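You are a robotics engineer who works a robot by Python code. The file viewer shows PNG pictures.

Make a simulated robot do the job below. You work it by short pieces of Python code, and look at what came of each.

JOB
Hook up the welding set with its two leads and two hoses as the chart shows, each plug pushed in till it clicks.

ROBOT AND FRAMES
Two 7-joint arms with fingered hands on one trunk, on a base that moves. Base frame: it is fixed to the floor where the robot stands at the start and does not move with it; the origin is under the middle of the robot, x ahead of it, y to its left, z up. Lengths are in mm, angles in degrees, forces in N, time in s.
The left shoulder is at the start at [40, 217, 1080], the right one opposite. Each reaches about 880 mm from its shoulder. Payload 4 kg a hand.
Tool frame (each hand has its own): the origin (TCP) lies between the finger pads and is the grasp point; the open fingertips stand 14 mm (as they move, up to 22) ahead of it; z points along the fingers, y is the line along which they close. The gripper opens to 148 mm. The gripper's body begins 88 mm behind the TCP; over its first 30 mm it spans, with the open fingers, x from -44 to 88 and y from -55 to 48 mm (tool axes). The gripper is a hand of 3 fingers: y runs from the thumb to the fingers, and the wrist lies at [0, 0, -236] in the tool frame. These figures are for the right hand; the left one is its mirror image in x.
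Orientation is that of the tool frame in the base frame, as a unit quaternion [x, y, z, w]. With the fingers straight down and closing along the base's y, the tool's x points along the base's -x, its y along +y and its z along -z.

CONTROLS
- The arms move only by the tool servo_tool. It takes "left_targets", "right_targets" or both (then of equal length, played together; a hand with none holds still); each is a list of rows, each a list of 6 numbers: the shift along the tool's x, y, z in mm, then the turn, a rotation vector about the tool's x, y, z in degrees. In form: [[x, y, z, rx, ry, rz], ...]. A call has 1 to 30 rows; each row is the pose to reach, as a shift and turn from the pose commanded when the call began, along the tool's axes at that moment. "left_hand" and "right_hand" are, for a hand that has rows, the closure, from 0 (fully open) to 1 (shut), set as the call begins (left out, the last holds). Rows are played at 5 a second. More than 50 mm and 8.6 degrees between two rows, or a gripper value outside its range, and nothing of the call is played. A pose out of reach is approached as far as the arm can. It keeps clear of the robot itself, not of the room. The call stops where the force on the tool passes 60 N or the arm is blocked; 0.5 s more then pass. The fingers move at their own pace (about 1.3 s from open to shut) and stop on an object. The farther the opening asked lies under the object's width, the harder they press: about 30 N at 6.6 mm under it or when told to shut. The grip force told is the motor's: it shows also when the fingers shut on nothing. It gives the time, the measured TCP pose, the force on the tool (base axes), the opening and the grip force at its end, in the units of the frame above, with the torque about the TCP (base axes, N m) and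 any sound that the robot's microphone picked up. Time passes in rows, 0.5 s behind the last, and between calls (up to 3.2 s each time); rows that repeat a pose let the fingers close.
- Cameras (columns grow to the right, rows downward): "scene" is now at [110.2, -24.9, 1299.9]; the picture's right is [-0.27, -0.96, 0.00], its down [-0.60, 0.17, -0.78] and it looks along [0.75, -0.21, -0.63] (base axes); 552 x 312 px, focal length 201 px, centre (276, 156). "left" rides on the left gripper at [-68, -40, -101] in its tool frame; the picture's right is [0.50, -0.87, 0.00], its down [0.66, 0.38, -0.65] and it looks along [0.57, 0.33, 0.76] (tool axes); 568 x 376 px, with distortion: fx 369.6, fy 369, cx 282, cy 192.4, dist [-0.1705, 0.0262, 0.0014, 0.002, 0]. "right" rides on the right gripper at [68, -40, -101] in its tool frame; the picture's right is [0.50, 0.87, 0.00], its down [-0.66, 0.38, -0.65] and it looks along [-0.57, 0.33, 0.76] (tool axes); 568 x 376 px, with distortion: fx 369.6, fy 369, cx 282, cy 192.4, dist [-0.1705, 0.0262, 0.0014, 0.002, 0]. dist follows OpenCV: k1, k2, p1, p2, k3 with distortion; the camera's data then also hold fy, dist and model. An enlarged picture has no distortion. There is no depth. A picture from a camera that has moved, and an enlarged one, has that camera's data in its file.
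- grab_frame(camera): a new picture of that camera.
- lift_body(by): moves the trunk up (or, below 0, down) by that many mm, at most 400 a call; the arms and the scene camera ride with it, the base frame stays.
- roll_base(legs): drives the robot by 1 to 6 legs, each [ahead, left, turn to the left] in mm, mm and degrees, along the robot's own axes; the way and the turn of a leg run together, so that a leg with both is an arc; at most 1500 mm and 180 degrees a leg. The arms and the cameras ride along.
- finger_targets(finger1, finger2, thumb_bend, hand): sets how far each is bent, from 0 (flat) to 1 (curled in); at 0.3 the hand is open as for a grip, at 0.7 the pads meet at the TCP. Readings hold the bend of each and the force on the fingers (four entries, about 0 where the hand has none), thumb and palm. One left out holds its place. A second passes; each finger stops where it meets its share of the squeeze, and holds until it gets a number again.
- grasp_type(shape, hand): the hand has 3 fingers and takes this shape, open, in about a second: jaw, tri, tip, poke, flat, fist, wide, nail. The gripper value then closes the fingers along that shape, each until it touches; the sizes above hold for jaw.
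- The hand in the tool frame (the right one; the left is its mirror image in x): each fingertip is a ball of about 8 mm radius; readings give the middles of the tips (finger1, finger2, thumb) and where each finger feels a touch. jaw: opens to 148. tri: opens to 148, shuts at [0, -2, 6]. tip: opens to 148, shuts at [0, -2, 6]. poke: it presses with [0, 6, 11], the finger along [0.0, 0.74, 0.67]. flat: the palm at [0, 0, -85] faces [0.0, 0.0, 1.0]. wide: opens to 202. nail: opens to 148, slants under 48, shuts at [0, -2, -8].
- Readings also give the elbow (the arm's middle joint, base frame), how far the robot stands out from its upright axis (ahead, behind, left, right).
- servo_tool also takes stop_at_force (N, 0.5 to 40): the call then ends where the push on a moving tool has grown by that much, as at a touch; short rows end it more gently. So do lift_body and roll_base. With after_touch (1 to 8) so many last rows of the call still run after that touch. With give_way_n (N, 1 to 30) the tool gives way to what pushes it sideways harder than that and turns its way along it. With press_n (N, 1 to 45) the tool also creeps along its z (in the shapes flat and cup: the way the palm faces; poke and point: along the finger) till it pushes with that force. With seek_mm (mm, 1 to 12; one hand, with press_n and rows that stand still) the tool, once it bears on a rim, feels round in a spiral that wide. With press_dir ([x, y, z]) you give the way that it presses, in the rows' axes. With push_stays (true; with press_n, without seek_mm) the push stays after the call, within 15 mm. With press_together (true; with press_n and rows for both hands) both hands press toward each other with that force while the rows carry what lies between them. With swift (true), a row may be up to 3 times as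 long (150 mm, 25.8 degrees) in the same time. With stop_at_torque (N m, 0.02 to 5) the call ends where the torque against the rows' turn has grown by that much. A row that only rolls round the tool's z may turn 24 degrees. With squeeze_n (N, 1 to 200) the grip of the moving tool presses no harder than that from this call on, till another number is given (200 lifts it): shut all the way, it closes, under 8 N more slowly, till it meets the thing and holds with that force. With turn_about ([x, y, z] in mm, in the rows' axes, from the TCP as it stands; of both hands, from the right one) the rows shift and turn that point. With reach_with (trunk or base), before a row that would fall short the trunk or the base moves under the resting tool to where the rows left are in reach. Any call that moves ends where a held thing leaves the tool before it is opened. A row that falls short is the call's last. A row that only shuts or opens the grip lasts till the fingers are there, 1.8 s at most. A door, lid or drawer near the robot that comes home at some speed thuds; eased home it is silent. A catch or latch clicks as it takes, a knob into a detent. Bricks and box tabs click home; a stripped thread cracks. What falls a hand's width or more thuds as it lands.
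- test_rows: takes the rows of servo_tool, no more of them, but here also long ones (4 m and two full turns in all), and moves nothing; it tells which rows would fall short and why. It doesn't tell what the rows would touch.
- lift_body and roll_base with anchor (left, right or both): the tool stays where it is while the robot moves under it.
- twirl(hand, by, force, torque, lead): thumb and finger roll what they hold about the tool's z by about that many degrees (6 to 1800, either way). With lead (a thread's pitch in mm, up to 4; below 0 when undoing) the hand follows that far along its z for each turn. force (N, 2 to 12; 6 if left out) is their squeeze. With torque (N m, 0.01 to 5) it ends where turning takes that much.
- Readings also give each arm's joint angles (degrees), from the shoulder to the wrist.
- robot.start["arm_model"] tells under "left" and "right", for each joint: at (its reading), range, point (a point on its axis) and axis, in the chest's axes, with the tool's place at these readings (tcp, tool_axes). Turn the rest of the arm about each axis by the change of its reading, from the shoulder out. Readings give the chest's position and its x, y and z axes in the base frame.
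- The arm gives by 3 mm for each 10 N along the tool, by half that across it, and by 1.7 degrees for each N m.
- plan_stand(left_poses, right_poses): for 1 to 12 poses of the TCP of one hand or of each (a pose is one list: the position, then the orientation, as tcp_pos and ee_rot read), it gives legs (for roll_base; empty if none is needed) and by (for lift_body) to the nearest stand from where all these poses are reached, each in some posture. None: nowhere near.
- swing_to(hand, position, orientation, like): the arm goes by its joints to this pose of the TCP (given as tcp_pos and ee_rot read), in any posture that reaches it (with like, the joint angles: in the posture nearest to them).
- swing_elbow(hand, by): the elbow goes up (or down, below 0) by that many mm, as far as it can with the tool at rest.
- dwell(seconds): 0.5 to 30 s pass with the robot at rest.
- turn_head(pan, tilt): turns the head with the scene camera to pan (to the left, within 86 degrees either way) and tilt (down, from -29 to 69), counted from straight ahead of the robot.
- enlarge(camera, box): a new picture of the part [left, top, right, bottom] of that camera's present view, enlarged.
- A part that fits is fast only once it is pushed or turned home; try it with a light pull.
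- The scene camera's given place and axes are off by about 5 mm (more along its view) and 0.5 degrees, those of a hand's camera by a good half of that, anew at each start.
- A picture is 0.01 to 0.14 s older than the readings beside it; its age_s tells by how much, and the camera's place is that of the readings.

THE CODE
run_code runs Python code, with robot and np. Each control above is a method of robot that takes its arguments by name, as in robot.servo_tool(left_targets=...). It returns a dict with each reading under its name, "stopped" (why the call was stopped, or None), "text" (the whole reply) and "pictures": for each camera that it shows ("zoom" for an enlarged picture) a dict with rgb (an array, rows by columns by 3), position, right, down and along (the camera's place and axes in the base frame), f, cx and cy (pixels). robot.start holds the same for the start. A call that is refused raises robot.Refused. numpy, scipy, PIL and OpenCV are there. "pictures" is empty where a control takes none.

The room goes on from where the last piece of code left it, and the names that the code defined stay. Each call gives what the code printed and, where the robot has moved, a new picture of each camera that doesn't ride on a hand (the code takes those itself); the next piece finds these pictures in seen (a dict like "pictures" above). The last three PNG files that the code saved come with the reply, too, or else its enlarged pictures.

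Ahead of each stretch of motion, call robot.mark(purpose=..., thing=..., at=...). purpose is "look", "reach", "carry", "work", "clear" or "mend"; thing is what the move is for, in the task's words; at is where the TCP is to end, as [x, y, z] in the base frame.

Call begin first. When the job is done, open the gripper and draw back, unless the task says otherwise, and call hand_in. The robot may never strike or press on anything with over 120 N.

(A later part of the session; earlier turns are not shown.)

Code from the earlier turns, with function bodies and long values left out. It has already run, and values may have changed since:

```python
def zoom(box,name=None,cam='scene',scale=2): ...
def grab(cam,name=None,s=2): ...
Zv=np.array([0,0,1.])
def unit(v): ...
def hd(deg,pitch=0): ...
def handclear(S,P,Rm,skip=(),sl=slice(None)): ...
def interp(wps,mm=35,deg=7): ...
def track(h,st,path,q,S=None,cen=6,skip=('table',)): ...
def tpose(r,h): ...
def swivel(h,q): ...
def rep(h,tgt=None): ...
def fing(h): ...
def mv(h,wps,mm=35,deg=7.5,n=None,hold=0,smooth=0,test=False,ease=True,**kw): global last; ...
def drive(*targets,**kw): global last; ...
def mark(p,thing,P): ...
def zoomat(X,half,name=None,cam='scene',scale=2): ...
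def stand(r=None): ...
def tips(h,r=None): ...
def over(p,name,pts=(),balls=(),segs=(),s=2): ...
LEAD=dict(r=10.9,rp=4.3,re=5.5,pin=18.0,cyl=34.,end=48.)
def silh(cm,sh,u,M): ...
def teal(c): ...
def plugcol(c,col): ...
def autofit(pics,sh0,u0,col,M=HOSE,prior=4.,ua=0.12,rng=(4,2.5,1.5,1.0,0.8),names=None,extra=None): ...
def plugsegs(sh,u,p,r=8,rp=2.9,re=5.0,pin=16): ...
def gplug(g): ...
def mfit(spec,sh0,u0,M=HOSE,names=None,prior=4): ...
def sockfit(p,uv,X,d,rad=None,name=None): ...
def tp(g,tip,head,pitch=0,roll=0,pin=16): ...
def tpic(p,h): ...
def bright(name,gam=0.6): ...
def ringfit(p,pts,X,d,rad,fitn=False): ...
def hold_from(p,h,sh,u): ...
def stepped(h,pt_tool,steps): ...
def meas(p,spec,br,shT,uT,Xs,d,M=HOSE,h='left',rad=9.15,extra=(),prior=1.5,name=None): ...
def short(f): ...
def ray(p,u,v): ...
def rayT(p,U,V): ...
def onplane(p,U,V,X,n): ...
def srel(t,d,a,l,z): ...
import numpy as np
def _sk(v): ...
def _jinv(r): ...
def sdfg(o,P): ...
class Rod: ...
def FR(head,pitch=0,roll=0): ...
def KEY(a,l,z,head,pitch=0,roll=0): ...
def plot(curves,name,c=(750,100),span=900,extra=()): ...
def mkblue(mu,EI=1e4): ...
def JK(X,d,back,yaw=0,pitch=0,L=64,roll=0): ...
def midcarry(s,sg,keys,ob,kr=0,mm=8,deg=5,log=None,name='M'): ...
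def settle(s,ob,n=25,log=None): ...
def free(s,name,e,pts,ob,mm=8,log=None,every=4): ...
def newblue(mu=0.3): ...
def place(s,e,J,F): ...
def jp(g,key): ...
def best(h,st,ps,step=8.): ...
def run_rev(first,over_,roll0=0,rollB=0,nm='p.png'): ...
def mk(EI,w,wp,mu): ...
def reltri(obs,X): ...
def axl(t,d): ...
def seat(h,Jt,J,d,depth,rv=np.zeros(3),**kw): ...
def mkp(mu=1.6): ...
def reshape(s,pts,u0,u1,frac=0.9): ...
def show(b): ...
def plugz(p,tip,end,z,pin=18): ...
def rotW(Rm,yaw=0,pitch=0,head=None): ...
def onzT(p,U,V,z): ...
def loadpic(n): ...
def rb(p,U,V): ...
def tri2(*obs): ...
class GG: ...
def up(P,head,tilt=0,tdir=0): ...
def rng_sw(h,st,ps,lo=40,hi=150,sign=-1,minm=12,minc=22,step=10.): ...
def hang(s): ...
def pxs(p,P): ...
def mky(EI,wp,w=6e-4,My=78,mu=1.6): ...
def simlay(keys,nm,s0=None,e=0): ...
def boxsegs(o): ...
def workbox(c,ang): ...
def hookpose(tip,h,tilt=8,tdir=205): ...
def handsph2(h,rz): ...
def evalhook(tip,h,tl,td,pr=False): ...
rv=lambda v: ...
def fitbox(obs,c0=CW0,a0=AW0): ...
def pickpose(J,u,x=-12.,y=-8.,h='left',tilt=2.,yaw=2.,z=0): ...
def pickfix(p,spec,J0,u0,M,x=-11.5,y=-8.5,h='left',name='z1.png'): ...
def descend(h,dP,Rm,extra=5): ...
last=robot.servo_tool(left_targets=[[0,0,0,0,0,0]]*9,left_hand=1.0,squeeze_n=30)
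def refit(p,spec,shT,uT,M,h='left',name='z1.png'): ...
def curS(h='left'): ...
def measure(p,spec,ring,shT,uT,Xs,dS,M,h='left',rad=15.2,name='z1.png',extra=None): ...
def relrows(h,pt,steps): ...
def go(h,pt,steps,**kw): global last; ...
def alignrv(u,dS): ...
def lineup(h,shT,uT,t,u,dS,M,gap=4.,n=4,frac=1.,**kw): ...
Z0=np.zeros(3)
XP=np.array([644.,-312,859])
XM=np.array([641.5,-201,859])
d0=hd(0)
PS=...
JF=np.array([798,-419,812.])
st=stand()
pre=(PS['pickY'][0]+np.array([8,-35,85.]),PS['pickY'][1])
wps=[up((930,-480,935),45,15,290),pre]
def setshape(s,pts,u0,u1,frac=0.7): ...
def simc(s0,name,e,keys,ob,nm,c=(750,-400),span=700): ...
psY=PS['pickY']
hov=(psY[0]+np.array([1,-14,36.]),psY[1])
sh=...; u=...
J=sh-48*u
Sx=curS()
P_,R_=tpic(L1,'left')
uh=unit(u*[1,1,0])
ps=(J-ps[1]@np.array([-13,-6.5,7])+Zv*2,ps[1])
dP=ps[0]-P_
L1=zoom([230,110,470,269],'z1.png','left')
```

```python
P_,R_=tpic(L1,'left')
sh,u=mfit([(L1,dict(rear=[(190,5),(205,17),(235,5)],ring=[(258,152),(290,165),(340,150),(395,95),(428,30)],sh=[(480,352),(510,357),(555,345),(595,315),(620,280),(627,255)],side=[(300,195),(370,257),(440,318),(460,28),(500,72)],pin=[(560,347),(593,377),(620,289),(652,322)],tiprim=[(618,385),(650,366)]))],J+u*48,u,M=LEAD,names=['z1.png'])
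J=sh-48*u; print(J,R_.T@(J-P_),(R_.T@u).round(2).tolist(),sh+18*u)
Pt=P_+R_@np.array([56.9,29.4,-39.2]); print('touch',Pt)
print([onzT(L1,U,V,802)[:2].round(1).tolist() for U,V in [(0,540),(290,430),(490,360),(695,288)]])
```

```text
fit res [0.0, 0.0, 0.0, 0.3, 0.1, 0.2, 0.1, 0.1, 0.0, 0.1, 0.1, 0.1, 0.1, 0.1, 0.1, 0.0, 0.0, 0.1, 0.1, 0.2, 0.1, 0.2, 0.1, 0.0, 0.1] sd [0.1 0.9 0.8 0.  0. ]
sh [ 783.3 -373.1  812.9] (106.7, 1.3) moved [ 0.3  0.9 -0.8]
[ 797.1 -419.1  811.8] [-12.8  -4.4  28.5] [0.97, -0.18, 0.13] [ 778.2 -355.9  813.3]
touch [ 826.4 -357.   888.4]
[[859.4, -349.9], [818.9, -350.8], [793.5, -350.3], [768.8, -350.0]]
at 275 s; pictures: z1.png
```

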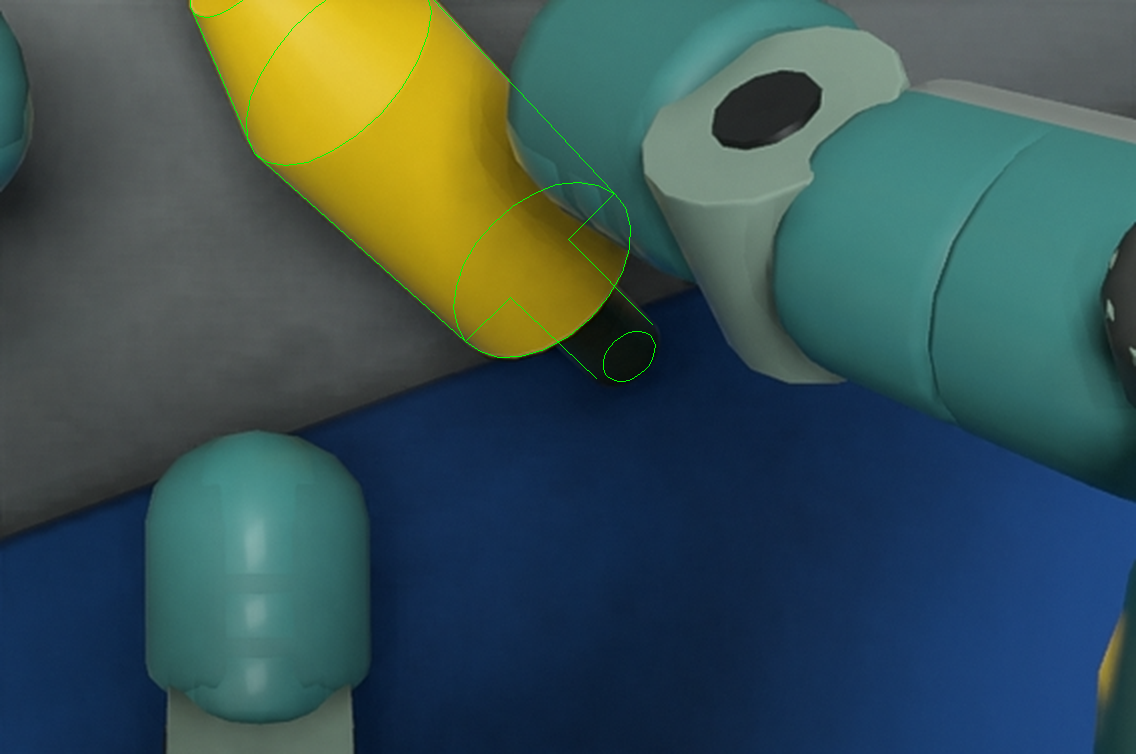

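```python
b_=np.array([1.5,-3.2,0])
go('left',Z0,[(b_,Z0)]+[(b_-Zv*k,Z0) for k in (2,6,10,14,17,20,23)],left_hand=0.735,stop_at_force=3); print(tips('left'))
L1=zoom([230,110,470,269],'z1.png','left')
```

```text
left stop None t 277.3 P [ 802.9 -409.9  818.2] F [ 0.6 -0.8  2.4] T [-0.1 -0.1 -0. ] q [  57.  102. -102.  114.   94.  -65.   98.] sw 128 elbow [ 728. -263. 1250.] 
  >> left_touch: [[-25.3, 8.2, 15.0], -, -]
  >> left joints allow a turn about the tool's z of: [270.0, -70.0]
  >> stops so far: 1
left tips [[-24.0, 13.7, 4.9], [24.0, 13.9, 6.1], [0.1, -28.5, 6.8]] bend [0.6, 0.6, 0.6] ff [2.5, 0.0, 0.1, 0.0, 0.0, 0.1] w 39.3 gf 0.1
[array([ 819.1, -431.1,  809.4]), array([ 813.7, -383.8,  815.3]), array([ 774.3, -412.3,  812.3])]
at 277 s; pictures: scene, z1.png
```

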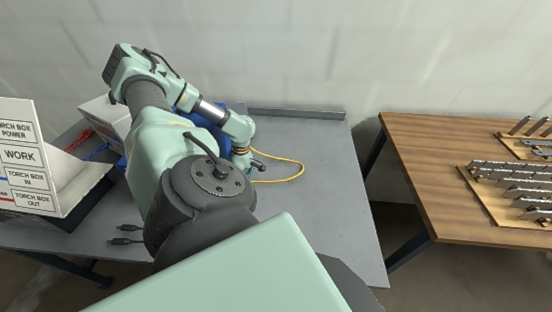

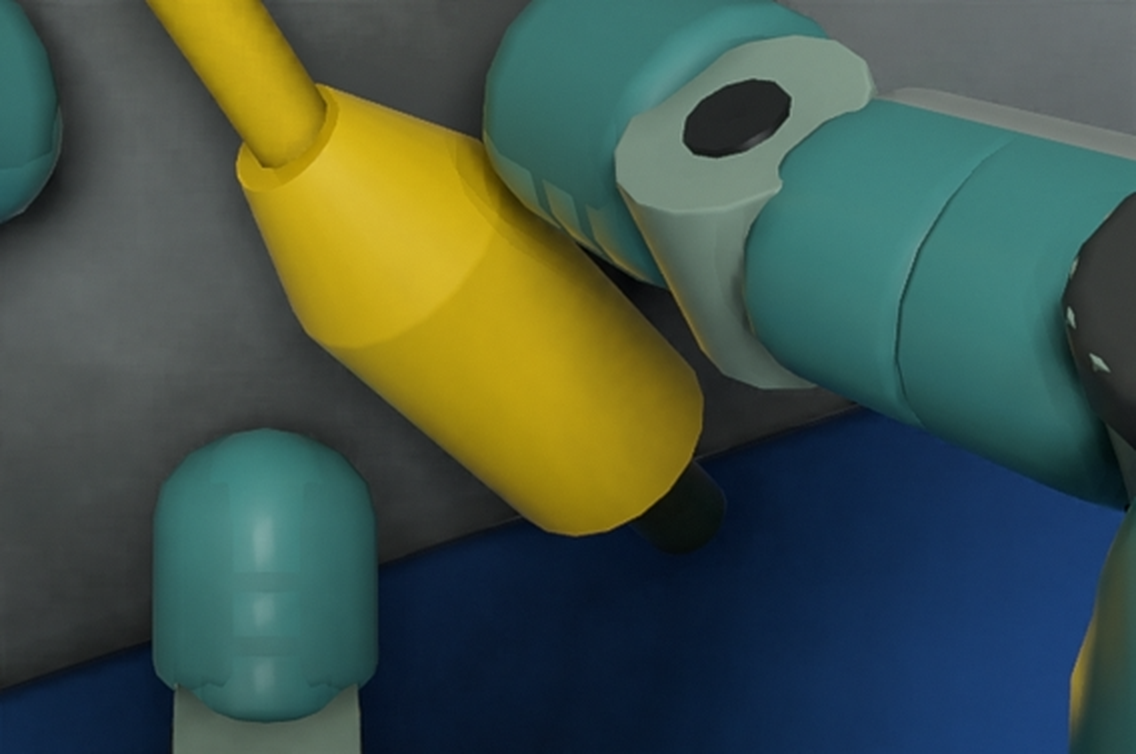

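```python
go('left',Z0,[(-Zv*1.0,Z0)]*9,left_hand=1.0,squeeze_n=30)
L1=zoom([230,110,470,269],'z1.png','left')
```

```text
left stop None t 279.7 P [ 800.8 -412.1  815.4] F [ 0.4 -4.9  0.7] T [-0.   0.   0.1] q [  56.  102. -102.  114.   93.  -64.   98.] sw 129 elbow [ 730. -266. 1245.] 
  >> left_mean force: [-0.17, -2.62, 2.43]
  >> left_touch: [-, -, [2.1, -16.2, 4.6]]
  >> right_mean force: [0.01, -0.01, -0.05]
  >> left joints allow a turn about the tool's z of: [270.0, -70.0]
  >> stops so far: 1
left tips [[-4.3, 4.6, 2.9], [6.6, 6.7, 2.2], [-0.1, -20.0, 4.9]] bend [0.72, 0.71, 0.62] ff [0.0, 0.0, 0.1, 0.0, 25.2, 0.0] w 20.4 gf 29.6
at 280 s; pictures: scene, z1.png
```

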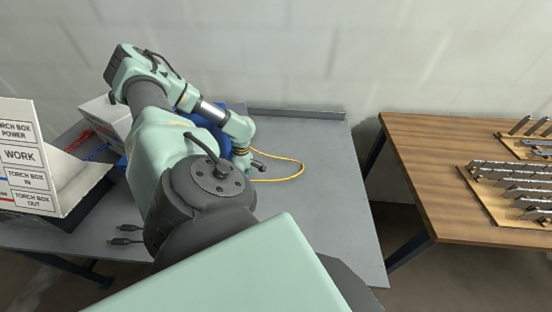

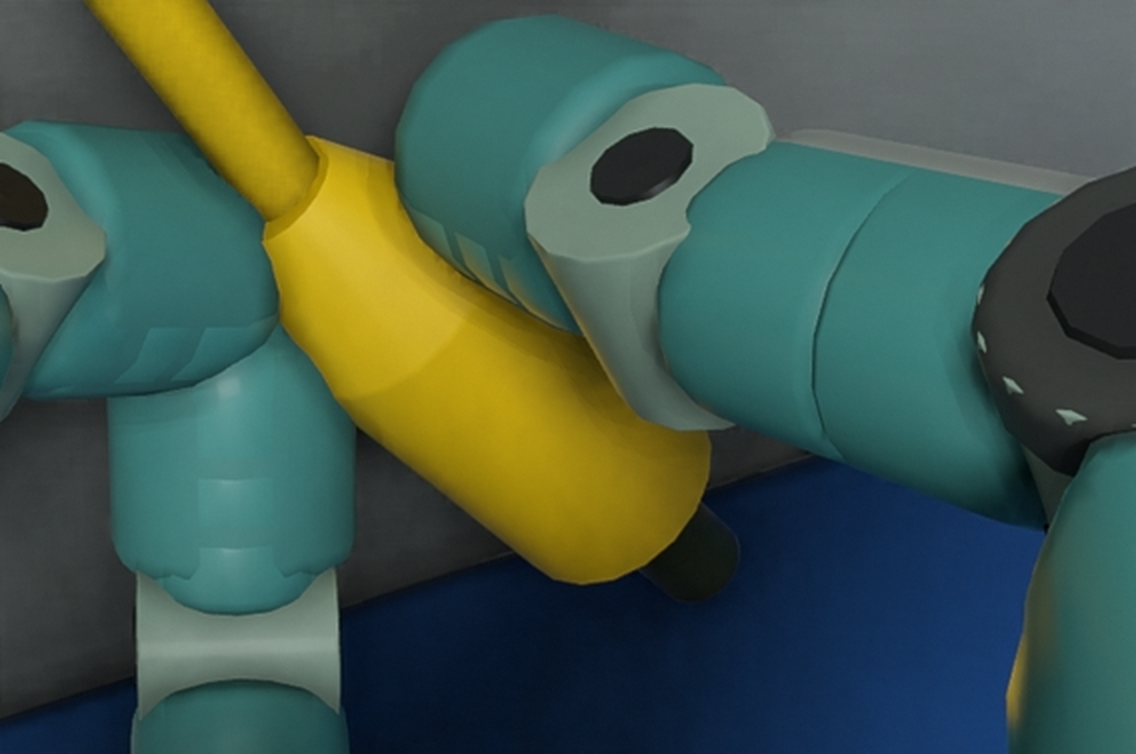

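```python
shT,uT=refit(L1,dict(rear=[(264,235),(285,228),(310,200),(326,165),(320,138)],ring=[(337,398),(380,392),(425,360),(460,315)],sh=[(550,575),(585,583),(630,574),(675,540),(703,490),(709,440)],side=[(380,447),(440,492),(500,537)],pin=[(643,571),(670,594),(702,505),(730,531)],tiprim=[(693,602),(728,585)]),np.array([42,-13,9.]),np.array([.97,-.2,.12]),LEAD)
gY=GG('left',shT,uT); Sc=curS()
st=stand(); q=np.array(last['left_joint angles']); P0,R0=tpose(last,'left')
k1=[KEY(796,-436,828,106,0),KEY(770,-470,872,108,0),KEY(730,-490,880,105,0)]
w1=[jp(gY,k) for k in k1]
o=track('left',st,interp([(P0,R0)]+w1,20,6),q,S=Sc); print({k:v for k,v in o.items() if k!='q'},o['q'][-1].round(0),round(swivel('left',o['q'][-1])))
k2=[KEY(650,-470,872,100,0),KEY(585,-425,868,80,0),KEY(550,-360,864,38,0),KEY(560,-312,859,-6,0)]
w2=[jp(gY,k) for k in k2]
for S2 in [(130,-470,-10,st[3]),(130,-450,0,st[3]),(110,-480,-20,st[3]),(140,-500,5,st[3])]:
    sts=[tuple(np.array(st)*(1-t)+np.array(S2)*t) for t in np.linspace(0,1,14)]
    o2=track('left',sts,[w1[-1]]*14,o['q'][-1],S=Sc); print(S2,{k:v for k,v in o2.items() if k!='q'},o2['q'][-1].round(0),[round(swivel('left',x)) for x in o2['q'][::3]])
    o3=track('left',S2,interp([w1[-1]]+w2+[gY.pose(XP,d0,0)],20,6),o2['q'][-1],S=Sc); print('    ',{k:v for k,v in o3.items() if k!='q'},o3['q'][-1].round(0),round(swivel('left',o3['q'][-1])))
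```

```text
fit res [0.2, 0.1, 0.0, 0.0, 0.1, 0.1, 0.3, 0.0, 0.3, 0.2, 0.1, 0.1, 0.1, 0.1, 0.1, 0.2, 0.0, 0.2, 0.1, 0.1, 0.1, 0.1, 0.1, 0.0] sd [0.1 1.2 0.8 0.  0. ]
sh [ 783.8 -374.   813.6] (108.5, 2.9) moved [-0.3 -0.5 -1. ]
shT [ 41.4 -13.3   9.9] uT [0.976, -0.195, 0.1] J [-5.5 -3.9  5.1]
{'err': 0.0, 'arm': (28.2, 'inverter', 11, 0), 'hand': (24.1, 'inverter', 11, 0), 'marg': 8} [ 50. 102. -84. 136.  94. -80. 122.] 118
(130, -470, -10, np.float64(1227.4)) {'err': 0.0, 'arm': (5.9, 'invhandle', 6, 5), 'hand': (87.4, 'inverter', 11, 0), 'marg': 8} [  75.   10.  -81.   58.  109. -114.   99.] [118, 98, 86, 82, 79]
     {'err': 0.0, 'arm': (33.4, 'inverter', 12, 25), 'hand': (3.8, 'inverter', 11, 25), 'marg': 19} [  67.   50.  -85.  117.   97. -100.    7.] 87
(130, -450, 0, np.float64(1227.4)) {'err': 0.0, 'arm': (1.3, 'invhandle', 6, 5), 'hand': (87.4, 'inverter', 11, 0), 'marg': 8} [  76.  -14.  -79.   29.  102. -109.   80.] [118, 95, 84, 80, 75]
     {'err': 0.0, 'arm': (33.4, 'inverter', 12, 25), 'hand': (3.8, 'inverter', 11, 25), 'marg': 15} [  69.   34.  -86.  108.   99. -103.    5.] 83
(110, -480, -20, np.float64(1227.4)) {'err': 0.0, 'arm': (15.9, 'invhandle', 6, 6), 'hand': (87.4, 'inverter', 11, 0), 'marg': 8} [  74.   26.  -79.   68.  110. -114.  103.] [118, 101, 89, 84, 81]
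     {'err': 0.0, 'arm': (33.4, 'inverter', 12, 25), 'hand': (3.8, 'inverter', 11, 25), 'marg': 15} [ 62.  64. -81. 121.  95. -96.   6.] 92
(140, -500, 5, np.float64(1227.4)) {'err': 0.0, 'arm': (6.0, 'invhandle', 6, 4), 'hand': (87.4, 'inverter', 11, 0), 'marg': 8} [  75.  -10.  -79.   38.  103. -111.   83.] [118, 95, 84, 80, 76]
     {'err': 0.0, 'arm': (33.4, 'inverter', 12, 25), 'hand': (3.8, 'inverter', 11, 25), 'marg': 17} [  69.   35.  -85.  107.   99. -103.   -3.] 83
at 280 s; pictures: z1.png
```

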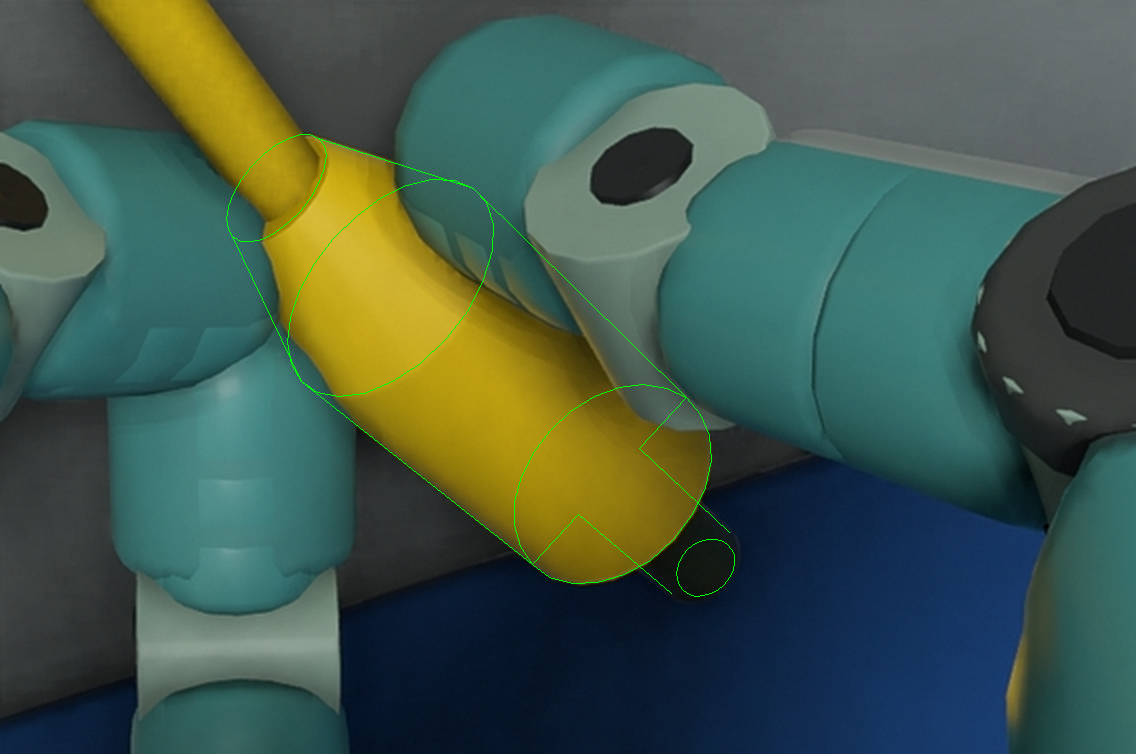

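```python
k1=[KEY(796,-436,828,106,0),KEY(760,-478,875,106,0)]; w1=[jp(gY,k) for k in k1]
o=track('left',st,interp([(P0,R0)]+w1,20,6),q,S=Sc); print({k:v for k,v in o.items() if k!='q'},o['q'][-1].round(0),round(swivel('left',o['q'][-1])))
sh_=np.array([-135,15,0]); S1=(st[0]+sh_[0],st[1]+sh_[1],st[2],st[3]); w1b=(w1[-1][0]+sh_,w1[-1][1])
k2=[KEY(580,-425,868,80,0),KEY(550,-360,864,38,0),KEY(560,-312,859,-6,0)]; w2=[jp(gY,k) for k in k2]
for S2 in [(130,-450,0,st[3]),(120,-430,-8,st[3]),(140,-470,8,st[3])]:
    sts=[tuple(np.array(S1)*(1-t)+np.array(S2)*t) for t in np.linspace(0,1,14)]
    o2=track('left',sts,[w1b]*14,o['q'][-1],S=Sc); print(S2,{k:v for k,v in o2.items() if k!='q'},o2['q'][-1].round(0),[round(swivel('left',x)) for x in o2['q'][::3]])
    o3=track('left',S2,interp([w1b]+w2+[gY.pose(XP,d0,0)],20,6),o2['q'][-1],S=Sc); print('    ',{k:v for k,v in o3.items() if k!='q'},o3['q'][-1].round(0),round(swivel('left',o3['q'][-1])))
    o4=track('left',S2,interp([gY.pose(XP,d0,0),up((540,-290,930),10),up((560,-150,900),80),PS['pickK'],up((560,-160,870),60),gY.pose(XM-d0*30,d0,0),gY.pose(XM,d0,0)],20,6),o3['q'][-1]); print('    ',{k:v for k,v in o4.items() if k!='q'},o4['q'][-1].round(0),round(swivel('left',o4['q'][-1])))
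```

```text
{'err': 0.0, 'arm': (28.2, 'inverter', 11, 0), 'hand': (24.1, 'inverter', 11, 0), 'marg': 14} [ 53. 103. -87. 130.  96. -78. 115.] 118
(130, -450, 0, np.float64(1227.4)) {'err': 0.0, 'arm': (38.8, 'inverter', 9, 7), 'hand': (60.0, 'inverter', 11, 0), 'marg': 14} [  76.    6.  -90.   80.  112. -113.  115.] [118, 97, 87, 84, 83]
     {'err': 0.0, 'arm': (33.4, 'inverter', 12, 21), 'hand': (3.8, 'inverter', 11, 21), 'marg': 28} [  70.   34.  -86.  108.   99. -103.    5.] 84
     {'err': 0.0, 'arm': (26.8, 'inverter', 12, 21), 'hand': (1000000000.0,), 'marg': 24} [ 67.  49. -83. 110.  98. -98. -11.] 87
(120, -430, -8, np.float64(1227.4)) {'err': 0.0, 'arm': (38.5, 'inverter', 9, 7), 'hand': (60.0, 'inverter', 11, 0), 'marg': 14} [  76.   13.  -89.   83.  113. -112.  120.] [118, 99, 88, 85, 84]
     {'err': 0.0, 'arm': (33.4, 'inverter', 12, 21), 'hand': (3.8, 'inverter', 11, 21), 'marg': 25} [  69.   41.  -86.  112.   98. -102.   10.] 85
     {'err': 0.0, 'arm': (26.8, 'inverter', 12, 21), 'hand': (1000000000.0,), 'marg': 20} [ 65.  57. -82. 114.  97. -97.  -6.] 89
(140, -470, 8, np.float64(1227.4)) {'err': 0.0, 'arm': (39.4, 'inverter', 9, 6), 'hand': (60.0, 'inverter', 11, 0), 'marg': 14} [  75.   -1.  -90.   76.  111. -113.  111.] [118, 96, 86, 84, 82]
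     {'err': 0.0, 'arm': (33.4, 'inverter', 12, 21), 'hand': (3.8, 'inverter', 11, 21), 'marg': 24} [  70.   27.  -86.  103.   99. -103.   -1.] 82
     {'err': 0.0, 'arm': (26.8, 'inverter', 12, 21), 'hand': (1000000000.0,), 'marg': 28} [ 69.  42. -84. 105.  99. -99. -16.] 85
at 280 s; pictures: none, as the robot has not moved
```

```python
mark('carry','yellow work lead plug to INVERTER PLUS',w2[-1][0])
mv('left',w1,mm=16,deg=5,smooth=6); fing('left')
if last['left_finger forces'][4]>8:
    drive(S1[:3]); rep('left'); fing('left')
L1=zoom([230,110,470,269],'z1.png','left')
```

```text
left stop None t 281.9 P [ 762.8 -470.9  881.5] F [-0.1 -0.4 -0.7] T [0. 0. 0.] q [ 57. 104. -90. 130.  96. -80. 115.] sw 117 elbow [ 723. -261. 1260.] err [-0.7  1.9  0.8] 0.55
  >> left_touch: [-, -, [0.5, -14.0, 3.9]]
  >> left joints allow a turn about the tool's z of: [280.0, -50.0]
  >> stops so far: 1
left tips [[-2.7, 3.1, 3.4], [8.1, 5.2, 1.8], [0.6, -17.0, 4.3]] bend [0.72, 0.71, 0.63] ff [0.0, 0.1, 0.0, 0.0, 16.8, 0.1] w 18.4 gf 20.3
stand [ 115.7 -565.5  -56.6 1227.7] None chest [ 117.9 -568.8 1227.7] [0.0029, -0.0024, 1.0] []
left stop None t 284.1 P [ 632.3 -454.3  880.7] F [-0.1 -0.   0.4] T [-0.  0.  0.] q [ 57. 104. -90. 130.  96. -80. 115.] sw 117 elbow [ 590. -244. 1260.] 
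  >> left_touch: [-, -, [1.1, -14.3, 5.4]]
  >> stops so far: 1
left tips [[-2.7, 3.1, 3.4], [8.1, 5.2, 1.8], [-0.2, -16.2, 3.8]] bend [0.72, 0.71, 0.63] ff [0.1, 0.1, 0.0, 0.1, 21.4, 0.0] w 18.5 gf 29.9
at 284 s; pictures: scene, z1.png
```

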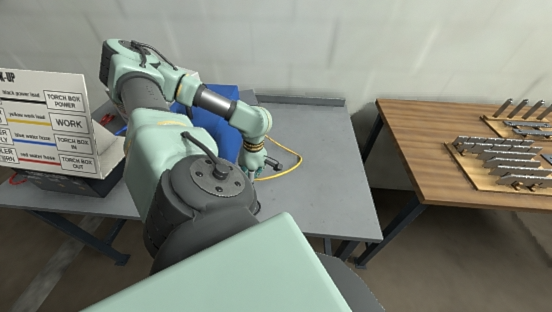

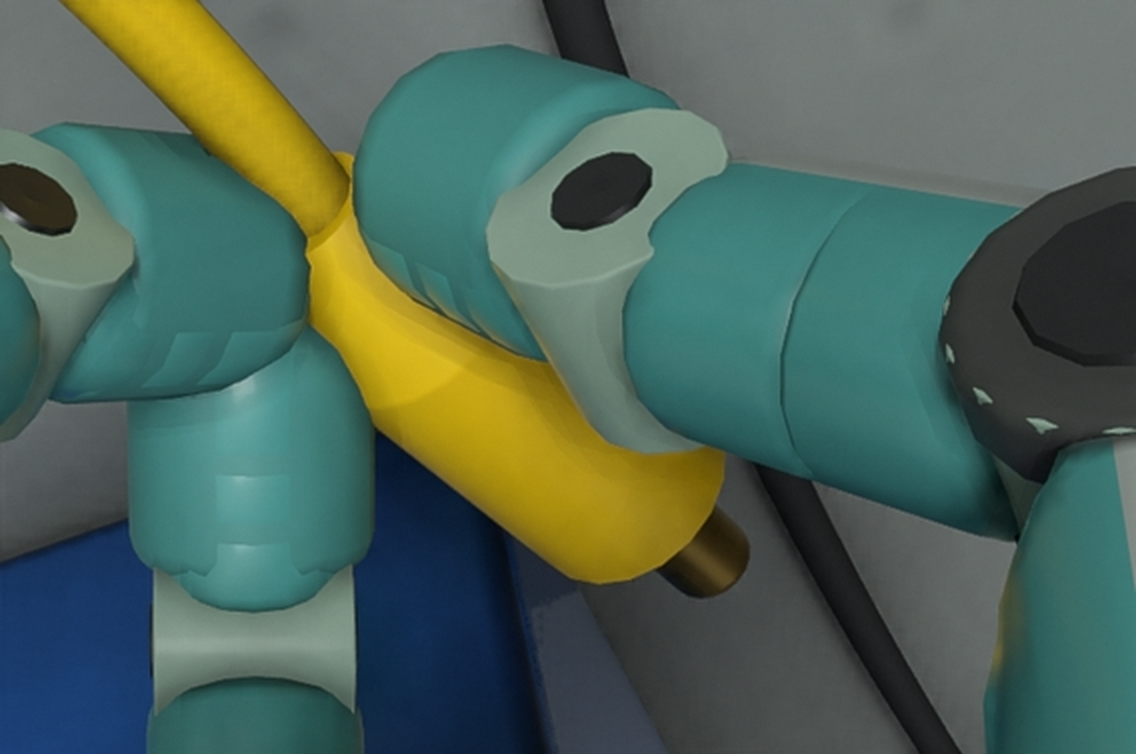

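```python
drive((130,-450,0),anchor='left'); rep('left'); fing('left')
last=robot.turn_head(pan=22,tilt=52)
L1=zoom([230,110,470,269],'z1.png','left'); SY3=grab('scene','s.png')
```

```text
stand [ 127.8 -448.1   -0.4 1227.2] None chest [ 131.8 -448.2 1227.2] [0.0038, -0.0024, 1.0] []
left stop None t 292.4 P [ 631.8 -459.   881.2] F [-0.3  1.5 -0.8] T [ 0. -0.  0.] q [  73.    6.  -84.   79.  111. -120.  118.] sw 77 elbow [ 519. -227. 1122.] 
  >> left_touch: [-, -, [0.8, -13.9, 5.7]]
  >> stops so far: 1
left tips [[-2.7, 3.1, 3.4], [8.1, 5.2, 1.8], [-0.2, -16.2, 3.8]] bend [0.72, 0.71, 0.63] ff [0.0, 0.0, 0.0, 0.0, 21.1, 0.0] w 18.4 gf 30.1
at 294 s; pictures: scene, z1.png, s.png
```

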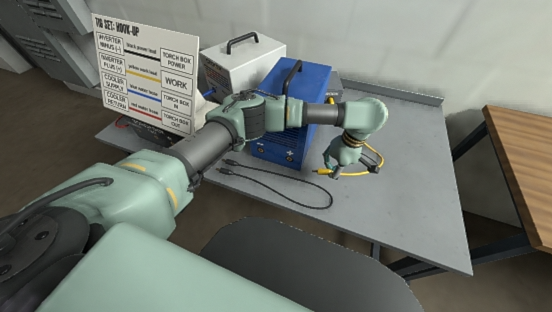

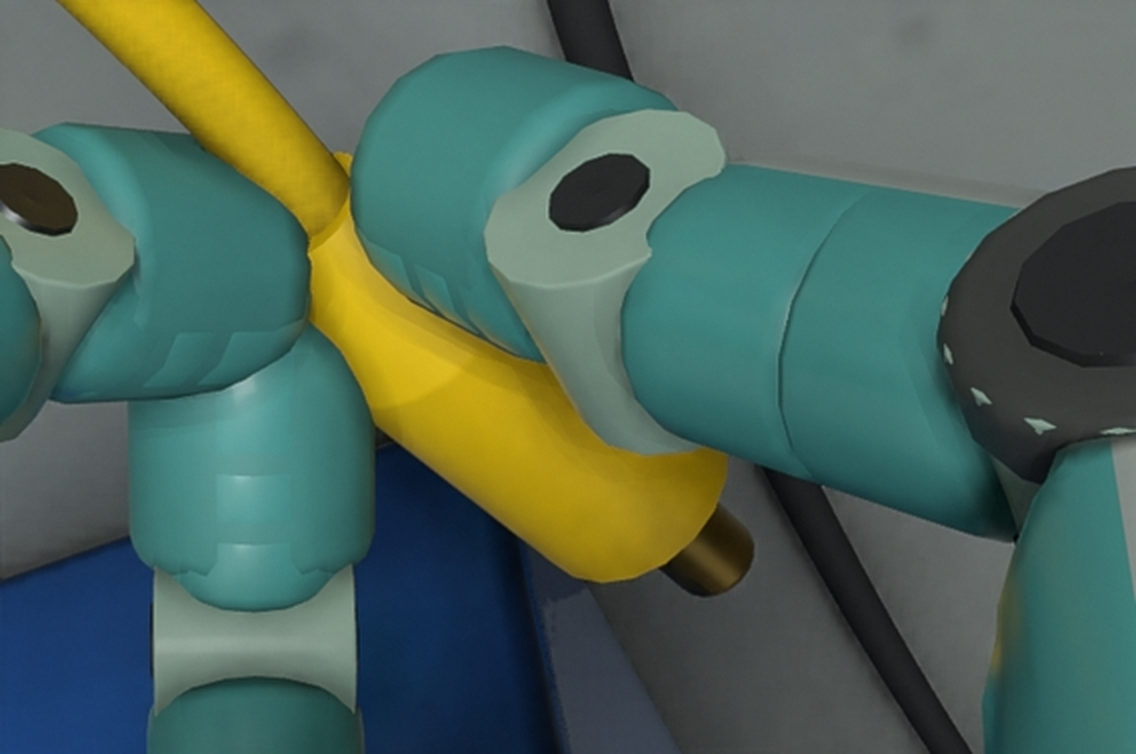

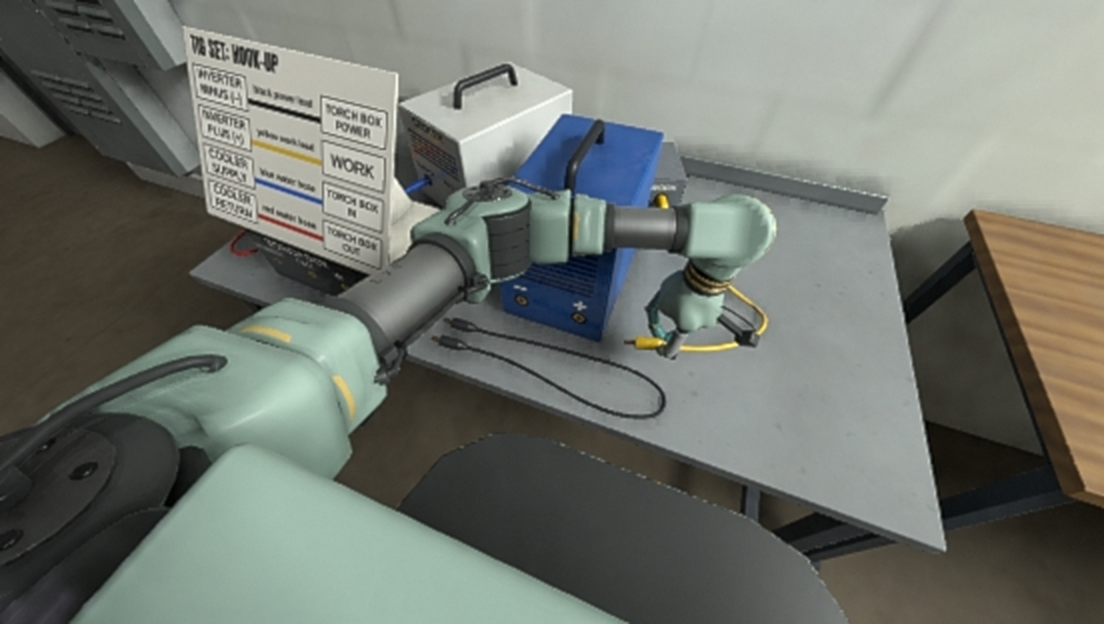

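```python
SI=zoomat((643,-256,859),30,'z1.png')
SK=zoom([205,140,345,219],'z2.png')
shT,uT=refit(L1,dict(rear=[(310,250),(330,232),(348,200),(350,155)],ring=[(372,408),(405,403),(440,385)],sh=[(570,575),(605,582),(650,572),(692,540),(720,492),(726,455)],side=[(410,460),(470,503),(530,547)],pin=[(662,569),(688,590),(720,505),(745,528)],tiprim=[(710,596),(742,580)]),np.array([45,-14,11.]),uT,LEAD,name='z3.png')
gY=GG('left',shT,uT); Sc=curS()
```

```text
fit res [0.1, 0.1, 0.1, 0.2, 0.1, 0.1, 0.1, 0.1, 0.1, 0.0, 0.0, 0.1, 0.2, 0.3, 0.1, 0.1, 0.1, 0.0, 0.1, 0.1, 0.2, 0.1] sd [0.2 1.3 0.9 0.  0. ]
sh [ 617.  -416.7  876.4] (105.5, -1.0) moved [-0.2 -1.  -0.9]
shT [ 43.9 -14.3  11.7] uT [0.972, -0.195, 0.132] J [-2.8 -5.   5.4]
at 294 s; pictures: z1.png, z2.png, z3.png
```

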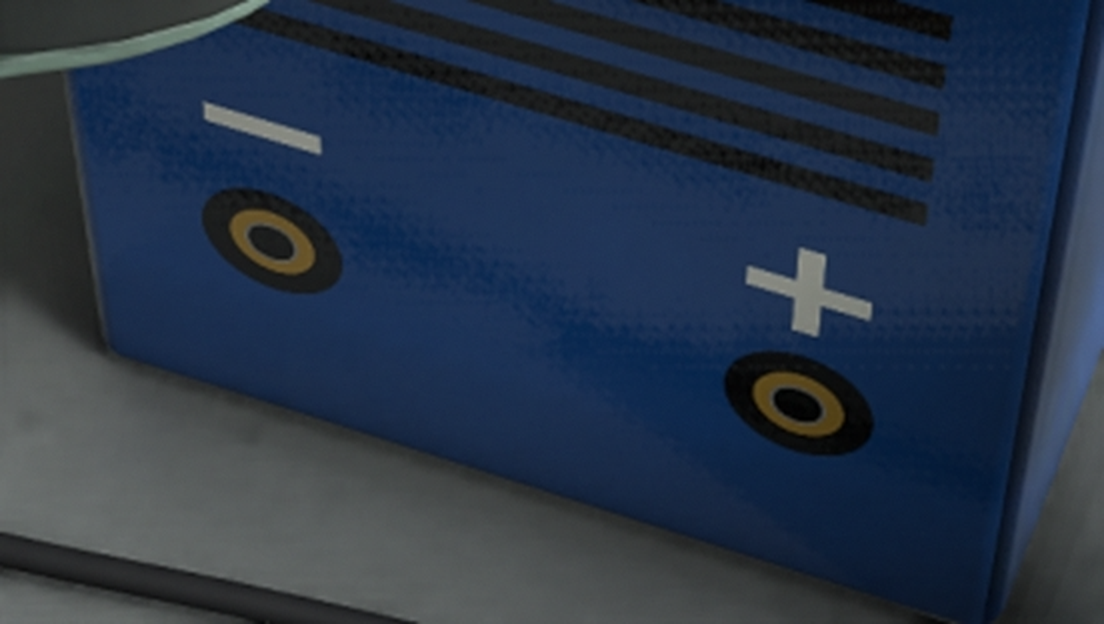

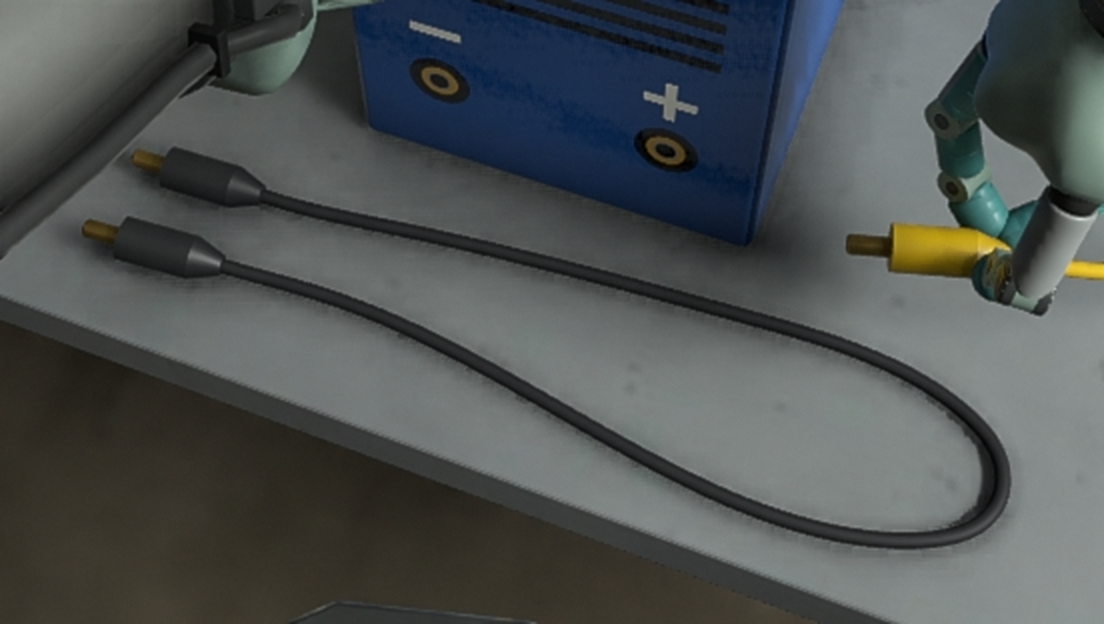

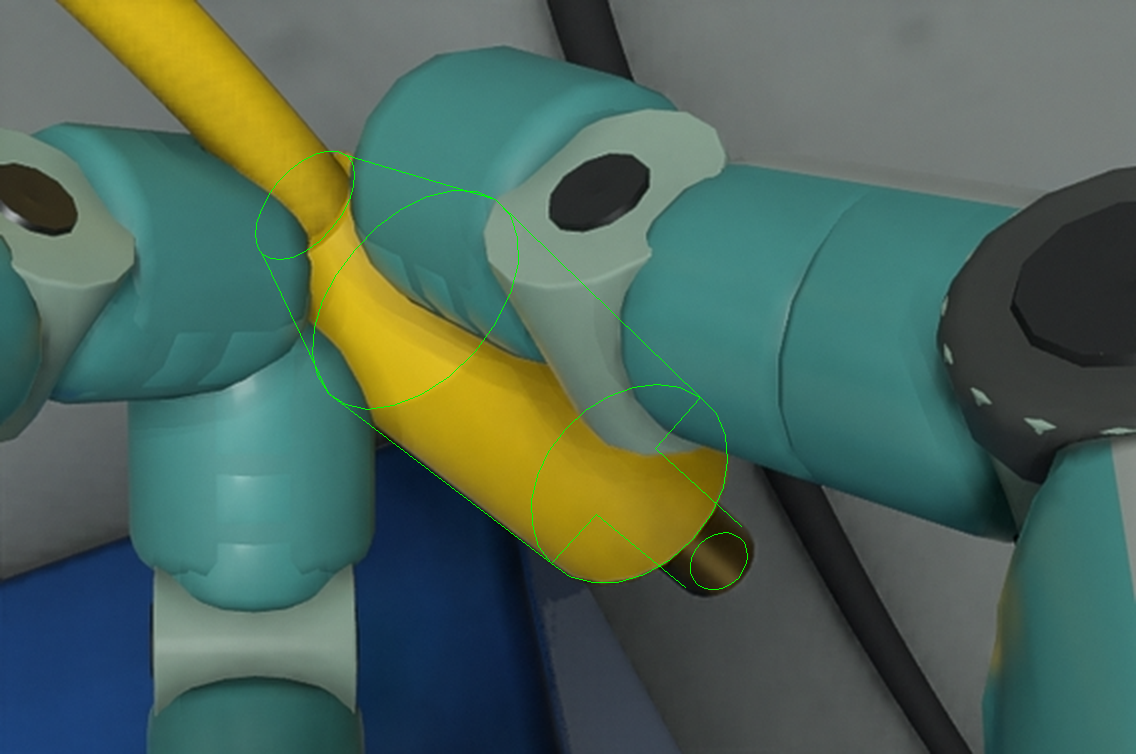

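```python
print('minus',onzT(SI,272,241,859),'plus',onzT(SI,798,403,859),'bottom',onzT(SI,108,352,802),onzT(SI,985,630,802),onzT(SK,368,127,802),onzT(SK,750,247,802))
print('yellow tip by scene',onzT(SK,848,245,876), tpic(L1,'left')[0]+tpic(L1,'left')[1]@(shT+18*uT))
JK1,uK1=plugz(SK,(135,157),(263,196),812.5); JK2,uK2=plugz(SK,(85,229),(222,265),812.5)
kpx=[(263,196),(340,218),(440,238),(550,264),(660,293),(770,323),(860,352),(935,390),(985,435),(1003,480),(988,518),(940,539),(880,539),(810,526),(730,499),(650,461),(560,411),(470,359),(390,319),(310,290),(222,265)]
kpts=np.array([onzT(SK,U,V,806) for U,V in kpx]); print(kpts[[0,6,9,12,-1]].round(0),np.linalg.norm(np.diff(kpts,axis=0),axis=1).sum()); print('edge',onzT(SK,0,296,802),onzT(SK,890,622,802))
XP=onzT(SI,798,403,859); XM=onzT(SI,272,241,859)
k2=[KEY(580,-425,872,80,0),KEY(548,-362,868,38,0),KEY(XP[0]-82,XP[1]-5,859,-6,0)]; w2=[jp(gY,k) for k in k2]
st=stand(); o=track('left',st,interp([tpose(last,'left')]+w2,20,6),np.array(last['left_joint angles']),S=Sc); print({k:v for k,v in o.items() if k!='q'},o['q'][-1].round(0))
if o['err']<1 and o['hand'][0]>12 and o['arm'][0]>20:
    mv('left',w2,mm=14,deg=5,smooth=8,hold=1); fing('left')
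    L1=zoom([280,150,470,276],'z1.png','left'); SW5=zoomat(XP-d0*35,26,'z2.png')
```

```text
minus [ 639.7 -199.4  859. ] plus [ 639.8 -309.4  859. ] bottom [ 640.6 -157.1  802. ] [ 641.1 -352.   802. ] [ 641.1 -156.2  802. ] [ 642.2 -353.6  802. ]
yellow tip by scene [ 608.5 -398.8  876. ] [ 612.2 -399.3  876.1]
tip [576.8 -64.4 812.5] junction [ 578.8 -132.4  812.5] len 68.0 (91.7, 0.0)
tip [532.  -64.4 812.5] junction [ 537.7 -133.1  812.5] len 68.9 (94.7, 0.0)
[[ 583. -129.  806.]
 [ 604. -416.  806.]
 [ 566. -488.  806.]
 [ 522. -446.  806.]
 [ 541. -130.  806.]] 758.7800400778365
edge [491.1 -41.8 802. ] [ 491.1 -458.6  802. ]
{'err': 0.0, 'arm': (52.9, 'inverter', 10, 0), 'hand': (38.6, 'inverter', 11, 8), 'marg': 26} [  67.   37.  -87.  118.   95. -104.    7.]
left stop stopped in row 25 (left hand): the held thing left the tool; the commanded pose is now the measured one t 300.7 P [ 560.  -317.7  864.8] F [ 0.9  0.2 -0.5] T [-0.  -0.   0.1] q [  52.   34.  -66.  118.  100. -125.   10.] sw 66 elbow [ 428.  -51. 1042.] err [1.7 2.  0. ] 0.39
  >> left_touch: [-, -, [2.8, -14.9, 8.8]]
  >> left joints allow a turn about the tool's z of: [190.0, -160.0]
  >> stops so far: 1
  >> stopped in row 25 (left hand): the held thing left the tool; the commanded pose is now the measured one
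left tips [[-2.5, 3.6, 2.7], [8.9, 3.9, 3.8], [-0.1, -16.3, 4.3]] bend [0.72, 0.7, 0.65] ff [0.1, 0.1, 0.0, 0.0, 5.2, 0.0] w 12.7 gf 11.9
at 301 s; pictures: scene, z1.png, z2.png
```

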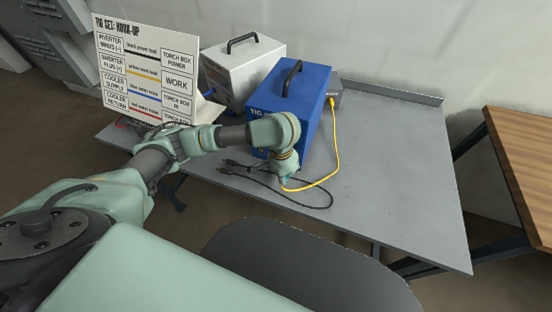

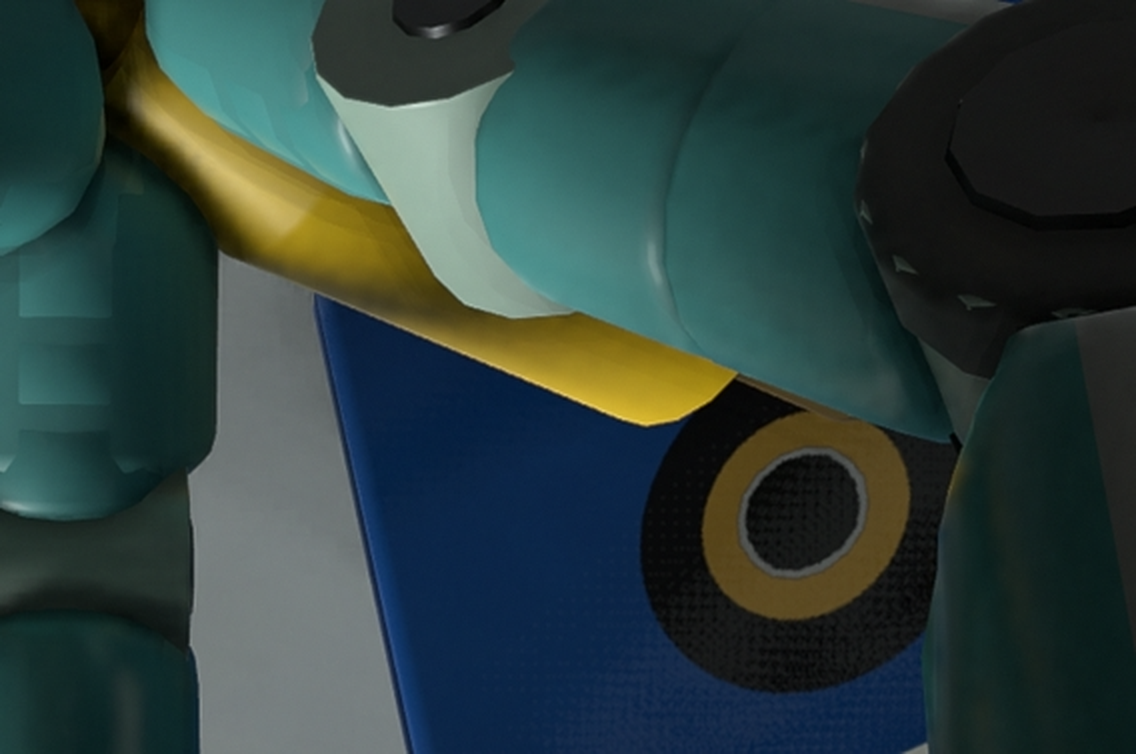

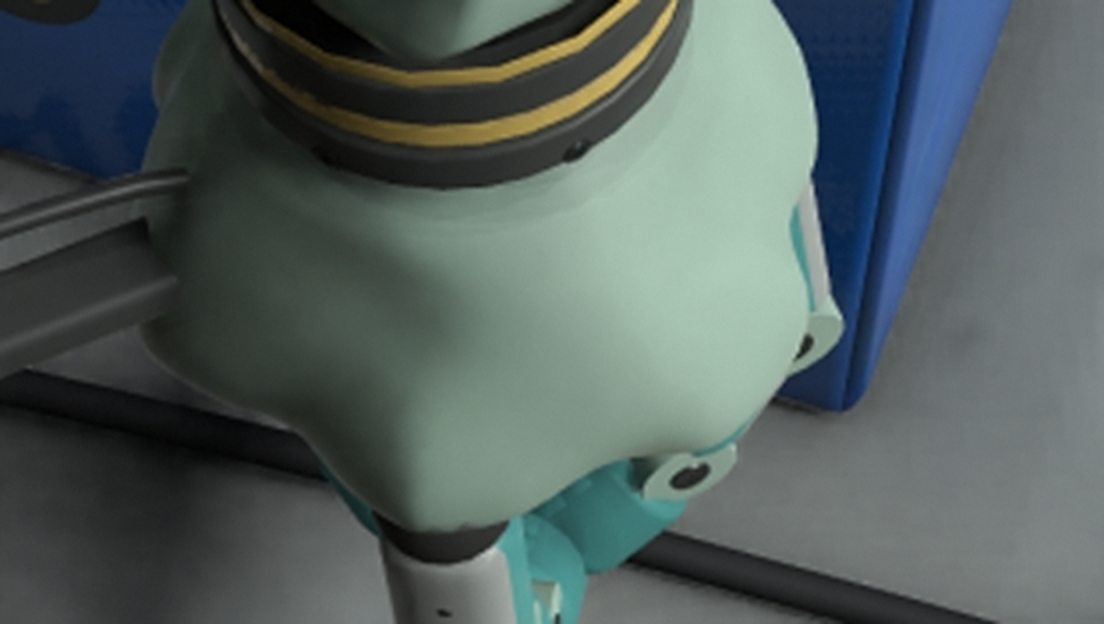

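```python
spec=dict(rear=[(103,85),(125,62)],ring=[(222,252),(262,255),(300,225)],sh=[(620,420),(645,426),(690,412),(735,375)],side=[(330,300),(420,338),(520,380),(590,408)],pin=[(745,382),(800,405),(825,415)])
ringP=[(641,545),(660,625),(715,678),(785,692),(860,678),(920,638),(690,415),(655,470)]
shT2,uT2,t,u,Xs=measure(L1,spec,ringP,np.array([44.,-25,11]),unit(np.array([.9,-.42,.1])),XP,d0,LEAD)
L2=zoom([230,110,470,269],'z2.png','left'); bright('z2.png',0.7); print(L2.get('time_s'),L2.get('age_s'))
```

```text
fit res [1.7, 0.3, 1.3, 0.7, 0.7, 1.5, 0.3, 0.8, 1.6, 0.1, 1.1, 2.5, 3.6, 2.5, 1.5, 1.0] sd [2.7 1.  1.8 0.  0. ]
sh [ 616.7 -314.   854.2] (2.8, 3.4) moved [ 6.2 -3.8 -6. ]
shT [ 50.2 -23.2  17.9] uT [0.939, -0.338, 0.062] J [ 5.1 -6.9 14.9]
ring [ 639.9 -314.5  861.4] (0.0, 0.0) rms 0.08
tip rel socket: along -5.2 left 1.4 up -6.2 | yaw 2.8 pitch 3.4
None 0.034
at 301 s; pictures: z1.png, z2.png
```

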